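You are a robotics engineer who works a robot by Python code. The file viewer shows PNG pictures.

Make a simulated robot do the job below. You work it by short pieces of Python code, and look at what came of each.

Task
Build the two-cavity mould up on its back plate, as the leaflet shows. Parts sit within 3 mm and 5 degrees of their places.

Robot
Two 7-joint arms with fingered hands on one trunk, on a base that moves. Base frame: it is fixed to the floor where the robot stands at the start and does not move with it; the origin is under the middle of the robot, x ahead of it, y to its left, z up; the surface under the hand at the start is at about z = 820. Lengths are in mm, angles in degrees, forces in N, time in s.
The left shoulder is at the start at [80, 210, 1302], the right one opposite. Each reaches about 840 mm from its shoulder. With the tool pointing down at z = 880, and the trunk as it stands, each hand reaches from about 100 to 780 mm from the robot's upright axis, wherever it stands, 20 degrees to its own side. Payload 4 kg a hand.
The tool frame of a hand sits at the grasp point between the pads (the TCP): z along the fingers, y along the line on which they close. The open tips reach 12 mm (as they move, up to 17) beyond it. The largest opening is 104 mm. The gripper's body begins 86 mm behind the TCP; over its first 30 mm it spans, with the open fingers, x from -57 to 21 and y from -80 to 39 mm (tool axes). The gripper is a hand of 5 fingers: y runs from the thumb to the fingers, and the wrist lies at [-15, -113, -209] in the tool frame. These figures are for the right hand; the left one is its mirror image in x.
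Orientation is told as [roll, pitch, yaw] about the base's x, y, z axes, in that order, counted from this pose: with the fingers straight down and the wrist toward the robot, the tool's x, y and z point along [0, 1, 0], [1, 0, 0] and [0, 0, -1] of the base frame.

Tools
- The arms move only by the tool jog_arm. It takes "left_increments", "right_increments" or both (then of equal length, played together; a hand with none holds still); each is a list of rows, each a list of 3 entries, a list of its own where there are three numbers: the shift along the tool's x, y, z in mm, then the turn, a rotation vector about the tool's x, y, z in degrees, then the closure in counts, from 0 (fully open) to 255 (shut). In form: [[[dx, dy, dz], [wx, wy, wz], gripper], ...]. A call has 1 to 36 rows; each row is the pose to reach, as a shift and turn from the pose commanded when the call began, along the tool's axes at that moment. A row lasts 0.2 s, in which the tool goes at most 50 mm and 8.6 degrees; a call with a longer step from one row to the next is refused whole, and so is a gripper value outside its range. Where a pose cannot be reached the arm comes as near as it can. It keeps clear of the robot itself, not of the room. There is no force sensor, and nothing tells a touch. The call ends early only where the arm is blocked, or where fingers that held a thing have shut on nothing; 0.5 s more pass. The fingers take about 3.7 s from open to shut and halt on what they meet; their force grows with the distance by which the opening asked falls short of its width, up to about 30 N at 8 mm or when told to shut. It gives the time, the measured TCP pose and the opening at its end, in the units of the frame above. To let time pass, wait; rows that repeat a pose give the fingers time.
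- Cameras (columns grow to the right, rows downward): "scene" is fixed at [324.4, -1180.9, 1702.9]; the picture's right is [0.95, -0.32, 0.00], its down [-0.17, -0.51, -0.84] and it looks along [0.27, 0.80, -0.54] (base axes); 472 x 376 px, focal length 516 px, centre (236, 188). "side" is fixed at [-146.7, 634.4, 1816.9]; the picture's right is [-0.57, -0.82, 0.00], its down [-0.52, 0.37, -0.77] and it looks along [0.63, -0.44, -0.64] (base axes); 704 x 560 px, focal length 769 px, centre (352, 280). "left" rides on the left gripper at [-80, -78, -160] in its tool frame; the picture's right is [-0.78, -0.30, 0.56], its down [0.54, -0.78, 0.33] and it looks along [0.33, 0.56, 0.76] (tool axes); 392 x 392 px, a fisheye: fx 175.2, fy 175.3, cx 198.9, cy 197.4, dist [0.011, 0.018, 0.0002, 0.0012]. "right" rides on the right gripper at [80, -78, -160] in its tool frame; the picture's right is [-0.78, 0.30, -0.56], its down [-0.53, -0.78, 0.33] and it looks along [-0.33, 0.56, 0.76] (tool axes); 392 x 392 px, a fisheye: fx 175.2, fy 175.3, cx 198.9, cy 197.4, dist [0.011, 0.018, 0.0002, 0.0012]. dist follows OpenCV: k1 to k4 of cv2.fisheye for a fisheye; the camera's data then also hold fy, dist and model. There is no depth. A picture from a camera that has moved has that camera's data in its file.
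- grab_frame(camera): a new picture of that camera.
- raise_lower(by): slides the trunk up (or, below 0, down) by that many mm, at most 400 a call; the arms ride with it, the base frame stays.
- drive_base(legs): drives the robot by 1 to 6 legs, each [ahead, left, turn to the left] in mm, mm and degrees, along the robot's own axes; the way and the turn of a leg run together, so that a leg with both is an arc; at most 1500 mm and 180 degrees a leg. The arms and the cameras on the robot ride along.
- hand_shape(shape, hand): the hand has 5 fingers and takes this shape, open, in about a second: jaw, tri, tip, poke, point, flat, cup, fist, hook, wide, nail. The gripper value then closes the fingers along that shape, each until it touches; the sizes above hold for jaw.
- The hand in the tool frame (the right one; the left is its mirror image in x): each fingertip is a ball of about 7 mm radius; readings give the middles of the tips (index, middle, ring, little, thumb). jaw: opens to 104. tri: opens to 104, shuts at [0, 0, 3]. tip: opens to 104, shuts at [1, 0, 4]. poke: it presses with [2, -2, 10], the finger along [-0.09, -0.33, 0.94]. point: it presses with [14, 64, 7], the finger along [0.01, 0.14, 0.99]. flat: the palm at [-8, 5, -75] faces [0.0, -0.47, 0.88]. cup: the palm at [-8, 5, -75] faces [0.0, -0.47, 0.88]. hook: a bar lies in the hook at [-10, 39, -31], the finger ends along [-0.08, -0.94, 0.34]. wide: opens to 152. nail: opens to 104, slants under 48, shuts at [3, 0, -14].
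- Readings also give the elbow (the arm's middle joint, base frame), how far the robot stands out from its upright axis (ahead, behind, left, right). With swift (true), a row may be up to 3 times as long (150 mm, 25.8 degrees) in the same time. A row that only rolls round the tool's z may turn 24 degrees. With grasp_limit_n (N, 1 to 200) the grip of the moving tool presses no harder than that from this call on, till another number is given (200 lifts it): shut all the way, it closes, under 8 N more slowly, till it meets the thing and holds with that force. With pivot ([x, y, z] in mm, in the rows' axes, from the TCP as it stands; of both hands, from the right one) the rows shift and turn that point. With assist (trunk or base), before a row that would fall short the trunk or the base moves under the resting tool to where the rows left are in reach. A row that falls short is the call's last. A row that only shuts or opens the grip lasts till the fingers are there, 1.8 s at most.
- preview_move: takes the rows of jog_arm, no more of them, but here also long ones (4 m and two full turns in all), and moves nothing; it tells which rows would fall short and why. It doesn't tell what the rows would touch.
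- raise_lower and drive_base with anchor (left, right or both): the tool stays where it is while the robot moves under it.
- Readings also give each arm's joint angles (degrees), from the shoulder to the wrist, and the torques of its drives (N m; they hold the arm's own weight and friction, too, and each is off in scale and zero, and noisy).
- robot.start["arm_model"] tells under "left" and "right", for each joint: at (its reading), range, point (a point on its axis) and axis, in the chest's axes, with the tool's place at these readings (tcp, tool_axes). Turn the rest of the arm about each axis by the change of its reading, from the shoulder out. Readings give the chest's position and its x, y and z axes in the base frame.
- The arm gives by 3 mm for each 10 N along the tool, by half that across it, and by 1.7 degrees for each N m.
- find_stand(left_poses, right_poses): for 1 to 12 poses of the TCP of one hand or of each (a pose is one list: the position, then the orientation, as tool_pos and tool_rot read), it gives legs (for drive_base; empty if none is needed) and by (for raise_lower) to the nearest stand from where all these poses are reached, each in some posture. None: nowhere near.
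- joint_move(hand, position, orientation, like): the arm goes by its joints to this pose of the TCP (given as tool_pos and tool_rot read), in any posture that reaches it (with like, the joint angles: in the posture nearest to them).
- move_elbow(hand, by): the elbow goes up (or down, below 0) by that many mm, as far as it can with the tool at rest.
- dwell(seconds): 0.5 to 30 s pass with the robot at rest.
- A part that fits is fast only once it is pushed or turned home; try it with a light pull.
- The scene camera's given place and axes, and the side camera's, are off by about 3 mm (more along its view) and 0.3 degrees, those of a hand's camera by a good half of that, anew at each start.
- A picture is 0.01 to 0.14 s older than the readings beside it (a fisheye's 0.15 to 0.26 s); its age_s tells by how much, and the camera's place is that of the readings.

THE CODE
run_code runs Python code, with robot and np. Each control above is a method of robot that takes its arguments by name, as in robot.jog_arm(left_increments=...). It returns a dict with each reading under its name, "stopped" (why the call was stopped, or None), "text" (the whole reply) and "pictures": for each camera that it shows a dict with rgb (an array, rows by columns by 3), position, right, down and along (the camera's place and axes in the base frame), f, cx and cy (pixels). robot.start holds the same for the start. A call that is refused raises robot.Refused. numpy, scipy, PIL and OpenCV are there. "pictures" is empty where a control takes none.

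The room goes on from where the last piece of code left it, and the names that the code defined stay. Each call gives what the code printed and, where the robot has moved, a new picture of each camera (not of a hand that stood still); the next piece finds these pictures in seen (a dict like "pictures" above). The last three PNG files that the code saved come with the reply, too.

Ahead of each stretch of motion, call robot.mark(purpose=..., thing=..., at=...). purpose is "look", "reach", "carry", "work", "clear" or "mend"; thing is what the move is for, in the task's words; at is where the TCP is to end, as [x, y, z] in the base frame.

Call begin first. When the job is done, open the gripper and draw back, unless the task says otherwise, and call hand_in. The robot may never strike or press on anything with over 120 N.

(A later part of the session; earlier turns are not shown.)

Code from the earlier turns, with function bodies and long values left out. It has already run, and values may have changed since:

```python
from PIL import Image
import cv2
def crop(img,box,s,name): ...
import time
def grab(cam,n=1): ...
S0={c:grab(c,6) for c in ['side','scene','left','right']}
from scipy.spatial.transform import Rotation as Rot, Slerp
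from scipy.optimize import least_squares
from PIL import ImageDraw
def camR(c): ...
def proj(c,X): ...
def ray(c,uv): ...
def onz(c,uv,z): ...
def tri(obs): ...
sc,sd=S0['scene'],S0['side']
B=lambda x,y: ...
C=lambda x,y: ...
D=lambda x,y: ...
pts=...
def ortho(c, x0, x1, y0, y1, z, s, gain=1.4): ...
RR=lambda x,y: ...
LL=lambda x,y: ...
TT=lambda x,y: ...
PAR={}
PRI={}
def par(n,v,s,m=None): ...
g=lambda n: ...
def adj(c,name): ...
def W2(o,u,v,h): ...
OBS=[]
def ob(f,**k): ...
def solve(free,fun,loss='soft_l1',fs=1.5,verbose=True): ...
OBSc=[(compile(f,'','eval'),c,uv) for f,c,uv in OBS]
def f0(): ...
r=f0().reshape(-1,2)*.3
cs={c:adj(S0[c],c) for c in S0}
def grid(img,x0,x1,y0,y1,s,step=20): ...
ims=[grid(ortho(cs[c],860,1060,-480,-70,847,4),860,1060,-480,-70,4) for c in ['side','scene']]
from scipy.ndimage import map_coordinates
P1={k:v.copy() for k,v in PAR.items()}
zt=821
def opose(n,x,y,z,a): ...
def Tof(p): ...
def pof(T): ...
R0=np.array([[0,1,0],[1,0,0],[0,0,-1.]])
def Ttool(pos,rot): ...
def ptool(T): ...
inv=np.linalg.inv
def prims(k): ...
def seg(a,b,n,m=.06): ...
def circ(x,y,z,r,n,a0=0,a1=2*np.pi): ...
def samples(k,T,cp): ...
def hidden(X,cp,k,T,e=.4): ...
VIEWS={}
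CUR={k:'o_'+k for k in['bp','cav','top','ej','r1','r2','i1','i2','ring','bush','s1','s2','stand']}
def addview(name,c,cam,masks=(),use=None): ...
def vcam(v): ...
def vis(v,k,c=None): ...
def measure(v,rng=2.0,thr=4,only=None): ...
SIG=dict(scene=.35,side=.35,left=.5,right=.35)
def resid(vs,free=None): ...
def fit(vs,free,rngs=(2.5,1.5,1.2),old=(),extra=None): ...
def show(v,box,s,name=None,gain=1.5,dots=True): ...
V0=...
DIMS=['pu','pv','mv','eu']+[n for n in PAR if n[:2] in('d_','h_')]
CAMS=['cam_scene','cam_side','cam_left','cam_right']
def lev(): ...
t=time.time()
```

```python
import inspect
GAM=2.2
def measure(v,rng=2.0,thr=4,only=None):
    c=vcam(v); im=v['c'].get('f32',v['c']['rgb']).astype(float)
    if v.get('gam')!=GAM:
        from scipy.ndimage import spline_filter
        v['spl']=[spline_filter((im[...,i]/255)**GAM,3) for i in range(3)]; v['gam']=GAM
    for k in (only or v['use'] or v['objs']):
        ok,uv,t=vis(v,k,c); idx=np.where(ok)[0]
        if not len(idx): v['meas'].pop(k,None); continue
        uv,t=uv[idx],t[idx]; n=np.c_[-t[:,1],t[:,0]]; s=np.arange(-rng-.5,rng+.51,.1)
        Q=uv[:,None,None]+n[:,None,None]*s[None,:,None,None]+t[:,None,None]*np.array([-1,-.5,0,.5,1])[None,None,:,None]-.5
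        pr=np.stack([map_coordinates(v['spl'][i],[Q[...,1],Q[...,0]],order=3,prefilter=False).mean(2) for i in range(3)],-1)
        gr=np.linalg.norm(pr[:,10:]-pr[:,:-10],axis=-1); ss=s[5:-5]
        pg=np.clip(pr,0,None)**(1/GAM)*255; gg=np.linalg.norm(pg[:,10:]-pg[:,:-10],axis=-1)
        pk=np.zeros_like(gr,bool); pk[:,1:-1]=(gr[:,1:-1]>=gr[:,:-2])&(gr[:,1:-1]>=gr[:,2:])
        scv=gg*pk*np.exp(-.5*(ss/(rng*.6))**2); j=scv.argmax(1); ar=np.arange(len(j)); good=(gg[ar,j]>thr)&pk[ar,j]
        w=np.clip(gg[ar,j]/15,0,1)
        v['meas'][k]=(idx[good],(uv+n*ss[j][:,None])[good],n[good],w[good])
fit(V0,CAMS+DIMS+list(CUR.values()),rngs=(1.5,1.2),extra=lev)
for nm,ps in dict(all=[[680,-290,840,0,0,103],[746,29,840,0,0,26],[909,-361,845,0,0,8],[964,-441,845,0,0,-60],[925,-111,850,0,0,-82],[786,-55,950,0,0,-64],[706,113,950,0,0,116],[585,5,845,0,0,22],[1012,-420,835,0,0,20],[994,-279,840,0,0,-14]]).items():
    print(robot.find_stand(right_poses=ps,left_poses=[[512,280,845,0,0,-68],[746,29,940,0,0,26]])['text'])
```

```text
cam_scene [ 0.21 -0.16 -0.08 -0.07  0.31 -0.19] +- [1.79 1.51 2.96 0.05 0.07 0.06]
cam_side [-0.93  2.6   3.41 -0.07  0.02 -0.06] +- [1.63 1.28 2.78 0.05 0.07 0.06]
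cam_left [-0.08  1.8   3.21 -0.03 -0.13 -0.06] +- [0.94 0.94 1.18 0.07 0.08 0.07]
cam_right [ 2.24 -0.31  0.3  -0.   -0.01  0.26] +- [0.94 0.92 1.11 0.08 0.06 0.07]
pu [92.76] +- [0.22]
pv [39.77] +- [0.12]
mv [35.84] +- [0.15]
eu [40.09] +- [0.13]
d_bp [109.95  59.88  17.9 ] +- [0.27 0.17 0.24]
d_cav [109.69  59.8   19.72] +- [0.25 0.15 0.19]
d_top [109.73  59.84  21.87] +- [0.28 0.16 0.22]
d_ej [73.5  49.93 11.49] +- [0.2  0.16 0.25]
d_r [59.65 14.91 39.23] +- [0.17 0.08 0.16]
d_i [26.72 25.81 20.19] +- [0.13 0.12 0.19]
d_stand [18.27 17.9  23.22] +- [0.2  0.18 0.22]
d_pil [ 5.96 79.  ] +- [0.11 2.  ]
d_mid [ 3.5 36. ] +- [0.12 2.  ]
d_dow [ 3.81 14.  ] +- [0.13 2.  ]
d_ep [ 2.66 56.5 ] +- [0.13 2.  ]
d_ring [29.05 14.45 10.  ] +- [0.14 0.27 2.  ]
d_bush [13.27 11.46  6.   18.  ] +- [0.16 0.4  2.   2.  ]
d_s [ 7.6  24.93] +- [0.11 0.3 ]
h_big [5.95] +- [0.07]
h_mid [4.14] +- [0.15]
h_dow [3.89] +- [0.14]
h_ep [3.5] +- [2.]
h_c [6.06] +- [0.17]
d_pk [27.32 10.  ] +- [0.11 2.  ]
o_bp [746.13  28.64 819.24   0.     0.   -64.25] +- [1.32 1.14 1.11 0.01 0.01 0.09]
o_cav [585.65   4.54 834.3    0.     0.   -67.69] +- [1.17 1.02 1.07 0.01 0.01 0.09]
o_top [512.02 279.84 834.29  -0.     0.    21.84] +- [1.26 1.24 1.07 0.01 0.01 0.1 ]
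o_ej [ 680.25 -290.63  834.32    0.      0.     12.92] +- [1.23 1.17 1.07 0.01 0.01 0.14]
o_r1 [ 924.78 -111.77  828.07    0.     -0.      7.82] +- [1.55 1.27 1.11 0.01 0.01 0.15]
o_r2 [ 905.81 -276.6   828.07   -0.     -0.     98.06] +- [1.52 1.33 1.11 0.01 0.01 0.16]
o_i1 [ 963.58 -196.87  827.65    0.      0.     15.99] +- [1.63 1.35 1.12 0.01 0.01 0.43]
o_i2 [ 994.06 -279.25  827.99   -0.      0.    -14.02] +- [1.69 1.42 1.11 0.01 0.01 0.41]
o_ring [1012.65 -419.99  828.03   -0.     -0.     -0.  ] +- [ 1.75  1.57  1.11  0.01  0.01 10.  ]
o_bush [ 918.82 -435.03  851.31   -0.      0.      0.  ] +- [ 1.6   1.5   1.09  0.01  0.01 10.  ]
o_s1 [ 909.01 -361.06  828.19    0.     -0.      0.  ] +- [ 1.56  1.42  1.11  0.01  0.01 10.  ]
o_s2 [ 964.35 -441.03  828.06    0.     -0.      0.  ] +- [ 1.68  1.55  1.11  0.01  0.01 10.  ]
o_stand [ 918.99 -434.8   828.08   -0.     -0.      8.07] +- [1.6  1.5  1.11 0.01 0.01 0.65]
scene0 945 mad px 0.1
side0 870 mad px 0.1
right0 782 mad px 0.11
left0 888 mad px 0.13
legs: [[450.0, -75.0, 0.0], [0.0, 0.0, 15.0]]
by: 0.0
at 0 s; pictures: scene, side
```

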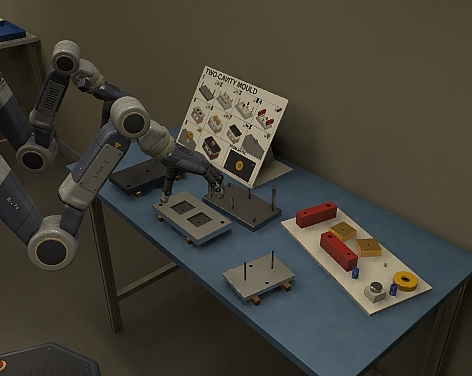

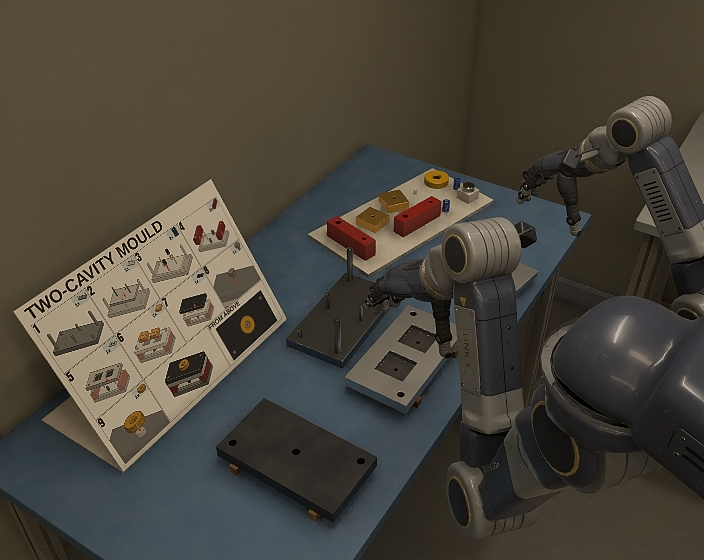

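```python
AM=robot.start['arm_model']
def fk(h,q,full=False):
    m=AM[h]; T=np.eye(4); pts=[]; axs=[]
    for i in range(7):
        a=np.array(m['axis'][i]); a=a/np.linalg.norm(a); p=np.array(m['point'][i]); pts.append(T[:3,:3]@p+T[:3,3]); axs.append(T[:3,:3]@a)
        th=np.radians(q[i]-m['at'][i]); K=np.array([[0,-a[2],a[1]],[a[2],0,-a[0]],[-a[1],a[0],0]]); R=np.eye(3)+np.sin(th)*K+(1-np.cos(th))*K@K
        E=np.eye(4); E[:3,:3]=R; E[:3,3]=p-R@p; T=T@E
    M=np.eye(4); M[:3,:3]=Rot.from_matrix(np.array(m['tool_axes']).T).as_matrix(); M[:3,3]=m['tcp']; T=T@M
    return (T,np.array(pts),np.array(axs)) if full else T
def ik(h,Tw,chest,q0=None,it=80):
    m=AM[h]; rg=np.array(m['range']); q=np.array(m['at'] if q0 is None else q0,float); Tt=inv(chest)@Tw
    for i in range(it):
        T,p,a=fk(h,q,True); e=np.r_[Tt[:3,3]-T[:3,3],200*Rot.from_matrix(Tt[:3,:3]@T[:3,:3].T).as_rotvec()]
        J=np.vstack([np.cross(a,T[:3,3]-p).T,200*a.T]); Jp=J.T@inv(J@J.T+400*np.eye(6))
        u=(q-rg.mean(1))/(rg[:,1]-rg[:,0])*2; dq=Jp@e+(np.eye(7)-np.linalg.pinv(J)@J)@(-.15*u**5)
        dq*=min(1,.3/np.abs(dq).max()); q=np.clip(q+np.degrees(dq),rg[:,0],rg[:,1])
    return q,np.linalg.norm(e),(chest@np.r_[p[3],1])[:3]
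TP=lambda x,y,z,yaw,r=0,p=0:Ttool([x,y,z],[r,p,yaw])
poses=dict(ejpick=(680,-290,845,103),ejup=(680,-290,960,103),ejpl=(746,29,847,26),s1=(909,-361,848,8),s2=(964,-441,848,-60),s2b=(964,-441,848,105),r1=(925,-111,855,-82),r1b=(925,-111,855,98),r1pl=(786,-55,865,-64),r1plb=(786,-55,865,116),r2=(906,-277,855,8),r2pl=(706,113,865,116),r2plb=(706,113,865,-64),cav=(585,5,848,22),cavup=(585,5,960,22),i2=(994,-279,845,-14),i2b=(994,-279,845,76),i1=(963,-197,845,16),ring=(1012,-420,840,-10))
for st in [(340,-170,1302,15),(360,-180,1302,20),(340,-170,1240,15),(370,-150,1302,10)]:
    ch=Tof([*st[:3],0,0,st[3]]); print(st,'edge dist',416.7-(.922*st[0]+.388*st[1]))
    for k,p in poses.items():
        q,e,el=ik('right',TP(*p),ch); print('  ',k,q.round(0),round(e,1),el.round(0))
    for p in [(512,280,848,-68),(512,280,1000,-68),(746,29,925,26),(746,29,960,26)]:
        q,e,el=ik('left',TP(*p),ch); print('   L',p,q.round(0),round(e,1),el.round(0))
cs={c:adj(S0[c],c) for c in S0}
for a,b in [((165+322/8,55+86/8),(54/4,170+567/4)),((165+992/8,55+362/8),(846/4,170+36/4)),((165+697/8,55+1075/8),(1147/4,170+595/4)),((165+88/8,55+695/8),(494/4,170+1210/4))]: print('leaflet',tri([(cs['scene'],a),(cs['side'],b)]))
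```

```text
(340, -170, 1302, 15) edge dist 169.17999999999998
   ejpick [  30.   -4.   -5.  100.   35. -109. -106.] 0.0 [ 429. -343. 1005.]
   ejup [  97.   24.  -86.  115.   66. -108.  -73.] 0.2 [ 466. -469. 1025.]
   ejpl [-15.  21. -42.  78. -13. -68.  49.] 0.0 [ 558. -318. 1017.]
   s1 [ 37.  11. -18.  86.  12. -60. -14.] 0.0 [ 503. -372. 1004.]
   s2 [ 19.  29.  -7.  63. -30. -75.  66.] 0.0 [ 595. -364. 1030.]
   s2b [  32.   73.  -25.    2.   56.  -85. -137.] 113.4 [ 736. -441. 1199.]
   r1 [-25.  67.  -9.   2. -22. -88. 128.] 15.7 [ 677. -184. 1166.]
   r1b [ 12.  50. -38.  36.  66. -72. -83.] 0.0 [ 688. -354. 1097.]
   r1pl [ -56.   40.   30.   52.  -53. -102.  109.] 0.0 [ 518. -179. 1062.]
   r1plb [ 17.  40. -57.  64.  68. -77. -74.] 0.0 [ 650. -376. 1064.]
   r2 [ 27.  11. -24.  87.   2. -61.   4.] 0.0 [ 507. -369. 1005.]
   r2pl [-16.  46. -47.  49.  63. -64. -60.] 0.0 [ 652. -259. 1083.]
   r2plb [-60.  77. -12.   2. -11. -88. 141.] 145.0 [ 548.  -75. 1218.]
   cav [-23.   8. -54.  92. -28. -84.  71.] 0.0 [ 503. -347. 1004.]
   cavup [ -46.   15.  -29.  106.  -28. -103.   59.] 0.0 [ 507. -304. 1008.]
   i2 [ 16.  29. -21.  64. -12. -60.  38.] 0.0 [ 596. -362. 1030.]
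   i2b [ 27.  51. -28.  29.  60. -71. -85.] 0.0 [ 684. -408. 1101.]
   i1 [ 16.  26. -27.  68.   6. -55.   9.] 0.0 [ 585. -364. 1025.]
   ring [ 32.  31. -15.  59.   3. -52.   8.] 0.0 [ 598. -397. 1035.]
   L (512, 280, 848, -68) [  81.   18.  -35.   80.   42. -115. -121.] 10.5 [ 341.  130. 1012.]
   L (512, 280, 1000, -68) [105.  73. -95.  96. 110. -89. -92.] 0.0 [ 199.  292. 1215.]
   L (746, 29, 925, 26) [-20.   6.  -8. 106. -22. -83.  36.] 0.0 [ 375.   55. 1002.]
   L (746, 29, 960, 26) [-24.  10.  -4. 109. -21. -89.  33.] 0.0 [ 393.   50. 1003.]
(360, -180, 1302, 20) edge dist 154.61999999999995
   ejpick [   9.  -12.   19.  105.   40. -106. -104.] 0.0 [ 425. -358. 1012.]
   ejup [  37.   -1.   -4.  122.   45. -115.  -89.] 80.9 [ 480. -344. 1003.]
   ejpl [-13.  17. -42.  82. -17. -71.  52.] 0.0 [ 574. -322. 1012.]
   s1 [ 40.   4. -13.  93.  11. -61. -17.] 0.0 [ 505. -356. 1002.]
   s2 [ 24.  22.  -6.  72. -31. -77.  64.] 0.0 [ 597. -359. 1016.]
   s2b [  45.   61.  -35.   11.   62.  -92. -128.] 0.0 [ 731. -467. 1143.]
   r1 [-26.  53.  17.  26. -45. -98. 122.] 0.0 [ 659. -183. 1107.]
   r1b [ 23.  43. -43.  50.  63. -74. -76.] 0.0 [ 696. -373. 1072.]
   r1pl [ -61.   38.   40.   59.  -58. -103.  108.] 0.0 [ 519. -179. 1056.]
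   r1plb [ 25.  34. -58.  73.  63. -78. -70.] 0.0 [ 659. -382. 1047.]
   r2 [ 32.   4. -21.  94.   0. -61.   2.] 0.0 [ 506. -358. 1002.]
   r2pl [-11.  41. -48.  57.  59. -64. -54.] 0.0 [ 674. -268. 1069.]
   r2plb [-57.  74. -10.   2. -12. -91. 144.] 104.6 [ 570.  -75. 1203.]
   cav [-25.   7. -54.  92. -30. -88.  76.] 0.0 [ 535. -343. 1003.]
   cavup [ -52.   14.  -25.  106.  -31. -106.   63.] 0.0 [ 530. -301. 1007.]
   i2 [ 21.  22. -20.  73. -14. -62.  36.] 0.0 [ 597. -360. 1017.]
   i2b [ 38.  43. -33.  45.  58. -74. -79.] 0.0 [ 682. -421. 1071.]
   i1 [ 22.  19. -25.  77.   3. -57.   8.] 0.0 [ 585. -361. 1013.]
   ring [ 38.  23. -13.  69.   2. -55.   5.] 0.0 [ 600. -386. 1020.]
   L (512, 280, 848, -68) [  83.   22.  -45.   78.   47. -114. -119.] 0.0 [ 325.  138. 1019.]
   L (512, 280, 1000, -68) [ 99.  73. -94.  94. 110. -89. -93.] 0.0 [ 202.  285. 1217.]
   L (746, 29, 925, 26) [-22.   6. -10. 106. -21. -82.  35.] 0.0 [ 373.   47. 1002.]
   L (746, 29, 960, 26) [-25.  10.  -6. 110. -20. -89.  32.] 0.0 [ 392.   44. 1003.]
(340, -170, 1240, 15) edge dist 169.17999999999998
   ejpick [  40.   -1.  -15.  109.   39. -115.  -97.] 19.5 [ 446. -347.  941.]
   ejup [ 89.  67. -95. 120.  99. -77. -59.] 0.0 [ 527. -623. 1124.]
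   ejpl [-16.  24. -40.  86. -10. -79.  45.] 0.0 [ 569. -307.  961.]
   s1 [ 37.  15. -19.  94.  12. -72. -11.] 0.0 [ 520. -380.  945.]
   s2 [ 15.  31.  -1.  71. -31. -83.  59.] 0.0 [ 606. -353.  973.]
   s2b [  35.   72.  -27.    2.   57.  -95. -128.] 15.3 [ 729. -456. 1133.]
   r1 [ -28.   61.   17.   23.  -47. -101.  117.] 0.0 [ 650. -176. 1079.]
   r1b [ 17.  53. -45.  47.  70. -78. -73.] 0.0 [ 698. -376. 1048.]
   r1pl [-69.  50.  57.  61. -77. -99.  96.] 0.0 [ 476. -128. 1040.]
   r1plb [ 22.  47. -64.  72.  75. -79. -65.] 0.0 [ 679. -395. 1030.]
   r2 [ 27.  15. -24.  95.   3. -72.   5.] 0.0 [ 527. -373.  946.]
   r2pl [-12.  50. -51.  58.  65. -69. -52.] 0.0 [ 672. -265. 1037.]
   r2plb [-58.  78.  -9.   2. -16. -98. 139.] 62.4 [ 554.  -77. 1157.]
   cav [-34.  11. -43. 101. -27. -94.  65.] 0.0 [ 508. -329.  943.]
   cavup [ -66.   22.   -7.  110.  -33. -111.   48.] 0.0 [ 486. -262.  954.]
   i2 [ 16.  31. -20.  73. -10. -71.  34.] 0.0 [ 607. -361.  973.]
   i2b [ 32.  52. -36.  42.  63. -77. -75.] 0.0 [ 683. -431. 1045.]
   i1 [ 17.  29. -27.  77.   7. -66.   9.] 0.0 [ 597. -366.  969.]
   ring [ 33.  33. -15.  68.   4. -63.   7.] 0.0 [ 606. -401.  978.]
   L (512, 280, 848, -68) [ 105.   42.  -81.   88.   78. -104. -100.] 0.0 [ 244.  214. 1014.]
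   L (512, 280, 1000, -68) [104.  78. -86.  99. 115. -95. -86.] 0.0 [ 199.  299. 1174.]
   L (746, 29, 925, 26) [-28.  14.   0. 112. -22. -94.  30.] 0.0 [410.  42. 944.]
   L (746, 29, 960, 26) [ -36.   19.   10.  114.  -25. -100.   25.] 0.0 [433.  22. 950.]
(370, -150, 1302, 10) edge dist 133.75999999999993
   ejpick [  21.   -6.    2.  102.   35. -110. -108.] 0.0 [ 431. -332. 1006.]
   ejup [  85.    7.  -65.  117.   51. -115.  -84.] 54.6 [ 473. -375. 1004.]
   ejpl [-16.  19. -46.  81. -14. -69.  50.] 0.0 [ 563. -319. 1014.]
   s1 [ 36.   9. -19.  88.  13. -61. -16.] 0.0 [ 505. -361. 1003.]
   s2 [ 17.  26.  -9.  67. -29. -75.  65.] 0.0 [ 596. -360. 1024.]
   s2b [  29.   71.  -27.    2.   57.  -87. -136.] 79.2 [ 741. -441. 1186.]
   r1 [-30.  57.   4.  18. -34. -95. 124.] 0.0 [ 665. -186. 1123.]
   r1b [ 12.  47. -43.  43.  67. -73. -80.] 0.0 [ 691. -362. 1087.]
   r1pl [ -63.   37.   29.   57.  -52. -104.  108.] 0.0 [ 522. -182. 1051.]
   r1plb [ 16.  38. -60.  69.  67. -77. -73.] 0.0 [ 654. -379. 1059.]
   r2 [ 26.   8. -25.  90.   3. -61.   2.] 0.0 [ 506. -358. 1003.]
   r2pl [-18.  43. -50.  55.  62. -64. -57.] 0.0 [ 663. -264. 1076.]
   r2plb [-65.  74. -14.   2. -10. -91. 142.] 98.5 [ 559.  -71. 1200.]
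   cav [-23.   6. -60.  94. -30. -85.  72.] 0.0 [ 510. -346. 1003.]
   cavup [ -50.   13.  -33.  108.  -28. -104.   61.] 0.0 [ 519. -302. 1007.]
   i2 [ 14.  26. -23.  68. -11. -61.  37.] 0.0 [ 596. -359. 1025.]
   i2b [ 26.  48. -33.  35.  62. -72. -83.] 0.0 [ 683. -413. 1090.]
   i1 [ 15.  23. -29.  72.   6. -56.   8.] 0.0 [ 584. -361. 1020.]
   ring [ 30.  28. -17.  63.   4. -53.   6.] 0.0 [ 598. -392. 1030.]
   L (512, 280, 848, -68) [  76.   11.  -10.   87.   28. -115. -134.] 56.2 [ 409.  106. 1004.]
   L (512, 280, 1000, -68) [ 107.   80. -103.  104.  114.  -83.  -97.] 73.2 [ 258.  325. 1250.]
   L (746, 29, 925, 26) [-16.  -2. -12. 114. -25. -84.  41.] 0.0 [ 381.   78. 1003.]
   L (746, 29, 960, 26) [-20.   2.  -9. 118. -25. -92.  38.] 0.0 [ 402.   75. 1002.]
leaflet (array([ 795.49,  562.22, 1082.38]), [0.1, 0.26])
leaflet (array([ 950.75,  170.98, 1082.2 ]), [0.02, 0.03])
leaflet (array([813.14, 115.66, 820.69]), [0.06, 0.11])
leaflet (array([656.  , 507.66, 824.58]), [0.5, 1.19])
at 0 s; pictures: none, as the robot has not moved
```

```python
im=show(V0[3],(200,200,392,392),6,None,2.2,False); d=ImageDraw.Draw(im)
for X,l in [((0,0,820),'0,820'),((100,0,820),'100,820'),((160,0,820),'160,820'),((0,0,250),'0,250'),((100,0,250),'100,250'),((270,0,250),'270,250'),((0,0,600),'0,600')]:
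    p=(proj(cs['left'],X)-[200,200])*6; d.ellipse([*(p-3),*(p+3)],fill=(255,0,0)); d.text(tuple(p+5),l,fill=(255,255,0))
im.save('a.png')
print(tri([(cs['scene'],(1,364)),(cs['left'],(313,346))]))
print(onz(cs['scene'],[[118,332]],0), onz(cs['scene'],[[52,343],[96,362]],250))
print(robot.start['text'])
```

```text
(array([-68.08, 176.64, 268.14]), [1.0, 0.61])
[[330.8  443.09   0.  ]] [[ 99.27 230.23 250.  ]
 [239.73  94.18 250.  ]]
time: 0.0
left_tool_pos: [440.7, 115.7, 1088.9]
left_tool_rot: [0.0, 0.0, 0.0]
left_grip_width: 103.7
left_shape: jaw
left_fingertips: [[-6.0, 57.8, 3.2], [12.1, 58.1, 4.3], [28.2, 60.0, 0.4], [42.7, 57.0, -18.8], [-0.2, -59.7, 1.8]]
left_joint angles: [-12.5, 28.6, -6.2, 122.0, -9.1, -114.8, 12.4]
left_joint torques: [-0.35, 9.27, -0.15, 3.68, -0.17, 0.8, 0.03]
left_elbow: [203.5, 184.8, 1026.8]
right_tool_pos: [534.7, -242.3, 1082.1]
right_tool_rot: [0.0, 0.2, 0.0]
right_grip_width: 103.7
right_shape: jaw
right_fingertips: [[6.0, 57.9, 2.7], [-10.8, 58.9, 4.3], [-27.8, 58.1, -0.1], [-43.1, 56.3, -19.8], [-1.0, -59.4, 2.0]]
right_joint angles: [23.3, 38.5, -20.0, 103.1, 14.5, -101.5, 4.6]
right_joint torques: [-0.21, 11.09, 1.25, 4.2, -0.12, 0.86, -0.05]
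right_elbow: [235.9, -285.3, 1054.8]
trunk travel left (down, up): [-677.0, 163.0]
robot x, y, heading: [-1.5, -3.3, 0.2]
stands out: [611.0, 270.0, 286.0, 340.0]
chest position: [3.4, -0.5, 1301.8]
chest axes: [[1.0, 0.0, -0.0025], [0.0, 1.0, 0.0004], [0.0025, -0.0004, 1.0]]
at 0 s; pictures: a.png
```

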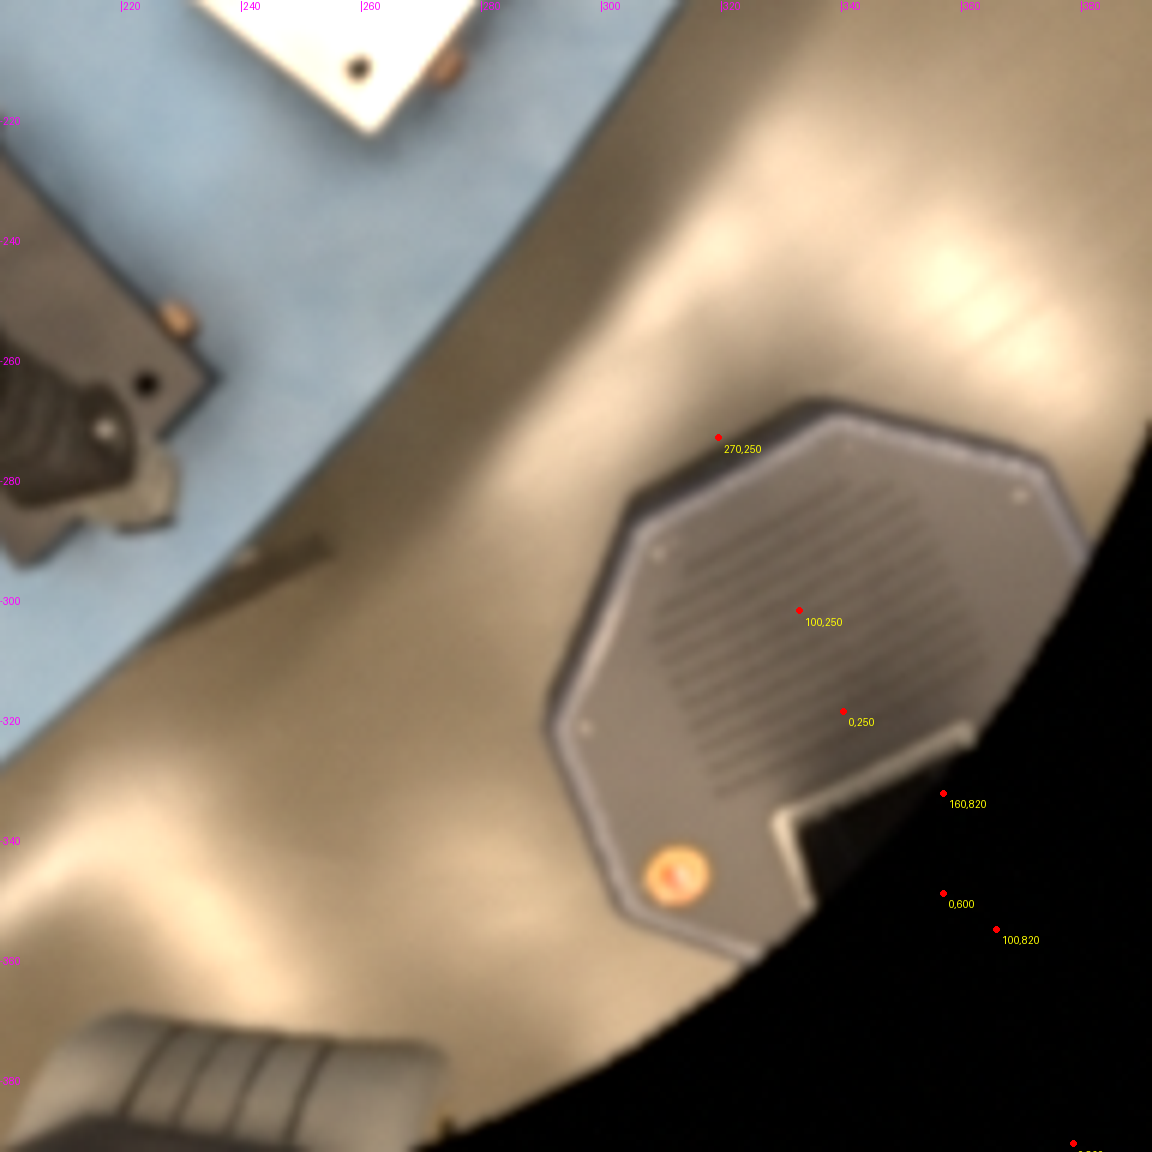

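```python
print('other table',onz(cs['side'],[[634,228],[704,114]],820))
def st(r,h='right'):
    print('t',r['time'],'stopped',r['stopped'],h,r[h+'_tool_pos'],r[h+'_tool_rot'],'w',r[h+'_grip_width'],'q',r[h+'_joint angles'],'tq',r[h+'_joint torques'],'chest',r['chest position'],'elb',r[h+'_elbow']); print('  tips',r[h+'_fingertips'])
ot=onz(cs['side'],[[634,228]],820)[0]
assert ot[1]<-650
robot.mark(purpose='reach',thing='ejector plate',at=[935,-229,1082])
r=robot.drive_base(legs=[[318,-232,19]]); print(r['text']); LAST=r
```

```text
other table [[  627.39  -664.49   820.  ]
 [  866.99 -1249.71   820.  ]]
time: 2.9
left_tool_pos: [734.5, 80.1, 1089.1]
left_tool_rot: [0.1, 0.2, 19.2]
left_grip_width: 103.7
left_shape: jaw
left_fingertips: [[-6.0, 57.8, 3.2], [12.1, 58.1, 4.3], [28.2, 60.0, 0.4], [42.7, 57.0, -18.8], [-0.2, -59.7, 1.8]]
left_joint angles: [-12.5, 28.7, -6.2, 121.8, -9.1, -114.7, 12.4]
left_joint torques: [-0.32, 9.25, -0.16, 3.85, -0.25, 0.71, 0.04]
left_elbow: [489.8, 68.4, 1028.7]
right_tool_pos: [942.7, -225.6, 1080.3]
right_tool_rot: [0.2, 0.2, 19.3]
right_grip_width: 103.7
right_shape: jaw
right_fingertips: [[6.0, 57.9, 2.7], [-10.8, 58.9, 4.3], [-27.8, 58.1, -0.1], [-43.1, 56.3, -19.8], [-1.0, -59.4, 2.0]]
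right_joint angles: [23.2, 38.6, -20.0, 102.9, 14.5, -101.5, 4.6]
right_joint torques: [-0.13, 10.74, 1.2, 4.53, -0.08, 0.77, -0.02]
right_elbow: [670.4, -364.5, 1052.6]
trunk travel left (down, up): [-677.0, 163.0]
robot x, y, heading: [357.4, -170.0, 19.3]
stands out: [612.0, 270.0, 286.0, 341.0]
chest position: [359.3, -173.2, 1301.7]
chest axes: [[0.9438, 0.3306, -0.0032], [-0.3306, 0.9438, 0.0009], [0.0034, 0.0002, 1.0]]
at 3 s; pictures: scene, right, left, side
```

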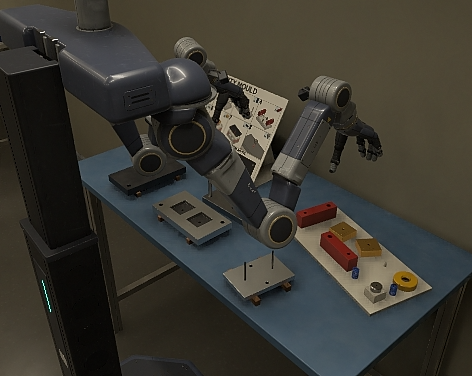

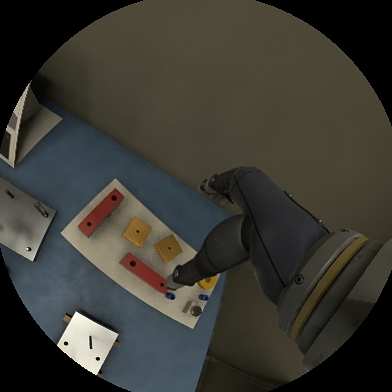

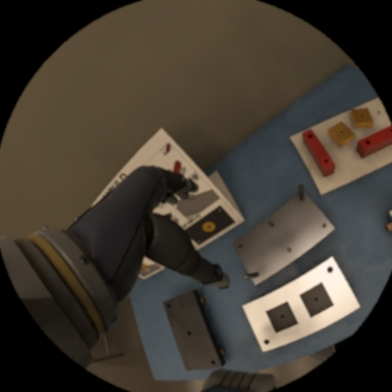

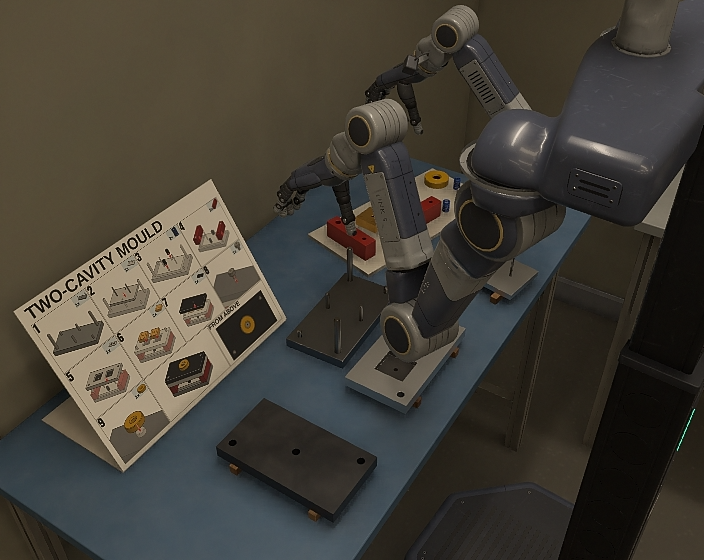

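```python
MR=VIEWS['right0']['masks']; ML=VIEWS['left0']['masks']
MRopen=[[(196,184),(212,170),(245,163),(392,240),(392,392),(275,392),(268,305),(245,265),(205,280),(178,292),(164,290),(165,274),(190,255),(205,228),(228,212),(198,198)]]
V1=[addview('right1',grab('right',4),'right',MRopen),addview('left1',grab('left',4),'left',ML)]
for n in['v_right0','v_left0']: par(n,[0]*6,[3,3,3,.3,.3,.3])
fit(V1,['v_right1','v_left1','cam_right','cam_left'],rngs=(3,2))
fit(V0+V1,CAMS+DIMS+list(CUR.values())+['v_right0','v_left0','v_right1','v_left1'],rngs=(1.5,1.2),extra=lev)
show(V1[0],(0,170,230,380),6,'a.png');show(V1[1],(150,90,392,380),5,'b.png');show(V1[0],(110,205,220,325),12,'c.png',dots=False)
```

```text
v_right1 [-0.04  0.07  0.   -0.02 -0.02  0.03] +- [0.29 0.29 0.3  0.08 0.08 0.07]
v_left1 [ 0.06  0.19  0.01 -0.   -0.01 -0.01] +- [0.29 0.29 0.3  0.08 0.08 0.07]
cam_right [-0.79  1.35  0.22 -0.17 -0.2   0.22] +- [0.55 0.61 0.47 0.1  0.1  0.09]
cam_left [ 1.07  3.59  0.91 -0.04 -0.05 -0.04] +- [0.54 0.55 0.5  0.1  0.11 0.08]
right1 613 mad px 0.27
left1 663 mad px 0.19
cam_scene [ 1.81  0.1  -0.55 -0.11  0.33 -0.18] +- [1.75 1.32 2.83 0.04 0.07 0.05]
cam_side [-2.51  0.34  0.16 -0.    0.03 -0.04] +- [1.72 1.29 2.85 0.04 0.06 0.06]
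cam_left [ 0.04  2.26  1.56 -0.01 -0.02 -0.04] +- [0.94 0.94 1.16 0.1  0.11 0.09]
cam_right [ 1.45 -0.09  0.6  -0.2  -0.    0.15] +- [0.98 0.97 1.11 0.11 0.1  0.1 ]
pu [92.97] +- [0.2]
pv [39.97] +- [0.1]
mv [35.95] +- [0.13]
eu [40.14] +- [0.12]
d_bp [109.81  59.68  18.4 ] +- [0.25 0.15 0.23]
d_cav [109.98  59.89  19.79] +- [0.24 0.14 0.18]
d_top [110.07  60.03  21.87] +- [0.24 0.15 0.21]
d_ej [73.53 49.8  11.37] +- [0.18 0.14 0.23]
d_r [59.8  15.   39.26] +- [0.15 0.06 0.15]
d_i [27.02 26.02 20.23] +- [0.11 0.1  0.18]
d_stand [18.12 17.96 23.37] +- [0.15 0.15 0.21]
d_pil [ 6.05 79.  ] +- [0.09 2.  ]
d_mid [ 3.89 36.  ] +- [0.1 2. ]
d_dow [ 4.07 13.99] +- [0.1 2. ]
d_ep [ 2.65 56.51] +- [0.11 2.  ]
d_ring [29.13 14.55 10.  ] +- [0.13 0.26 2.  ]
d_bush [13.49 11.09  6.   18.  ] +- [0.14 0.38 2.   2.  ]
d_s [ 7.75 24.72] +- [0.09 0.29]
h_big [6.06] +- [0.06]
h_mid [4.28] +- [0.12]
h_dow [4.09] +- [0.1]
h_ep [3.5] +- [2.]
h_c [6.11] +- [0.16]
d_pk [27.39 10.  ] +- [0.1 2. ]
o_bp [747.81  29.99 818.45   0.    -0.   -64.24] +- [1.08 1.01 1.08 0.01 0.01 0.08]
o_cav [586.78   5.54 834.31   0.     0.   -67.7 ] +- [1.1  0.98 1.05 0.01 0.01 0.09]
o_top [513.1  281.52 834.29   0.     0.    21.87] +- [1.25 1.2  1.06 0.01 0.01 0.1 ]
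o_ej [ 681.77 -290.29  834.34   -0.      0.     12.89] +- [1.09 1.07 1.05 0.01 0.01 0.12]
o_r1 [ 926.62 -110.68  827.93   -0.      0.      7.81] +- [1.15 1.06 1.07 0.01 0.01 0.12]
o_r2 [ 907.66 -275.81  827.91   -0.     -0.     98.04] +- [1.15 1.12 1.07 0.01 0.01 0.13]
o_i1 [ 965.5  -195.79  827.48    0.      0.     16.05] +- [1.2  1.11 1.08 0.01 0.01 0.36]
o_i2 [ 995.93 -278.13  827.87   -0.      0.    -13.98] +- [1.24 1.17 1.07 0.01 0.01 0.34]
o_ring [1014.51 -419.4   827.89   -0.     -0.     -0.  ] +- [ 1.31  1.31  1.07  0.01  0.01 10.  ]
o_bush [ 920.52 -434.46  851.33   -0.      0.     -0.  ] +- [ 1.22  1.29  1.06  0.01  0.01 10.  ]
o_s1 [ 910.8  -360.31  828.09    0.      0.      0.  ] +- [ 1.19  1.21  1.08  0.01  0.01 10.  ]
o_s2 [ 966.14 -440.49  827.93   -0.     -0.      0.  ] +- [ 1.26  1.32  1.07  0.01  0.01 10.  ]
o_stand [ 920.45 -434.31  827.94   -0.     -0.      7.59] +- [1.22 1.29 1.07 0.01 0.01 0.54]
v_right0 [ 1.71 -1.58 -0.26  0.18  0.09  0.13] +- [0.84 0.99 0.72 0.11 0.1  0.09]
v_left0 [-1.74 -0.91  1.86  0.02 -0.12 -0.02] +- [0.9  0.9  0.81 0.1  0.12 0.08]
v_right1 [ 0.06  0.01  0.01 -0.03 -0.01  0.01] +- [0.3  0.3  0.3  0.07 0.07 0.07]
v_left1 [ 0.02  0.13  0.   -0.    0.01 -0.01] +- [0.3  0.3  0.3  0.07 0.07 0.07]
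scene0 946 mad px 0.11
side0 868 mad px 0.1
right0 779 mad px 0.12
left0 895 mad px 0.14
right1 594 mad px 0.19
left1 655 mad px 0.15
at 3 s; pictures: a.png, b.png, c.png
```

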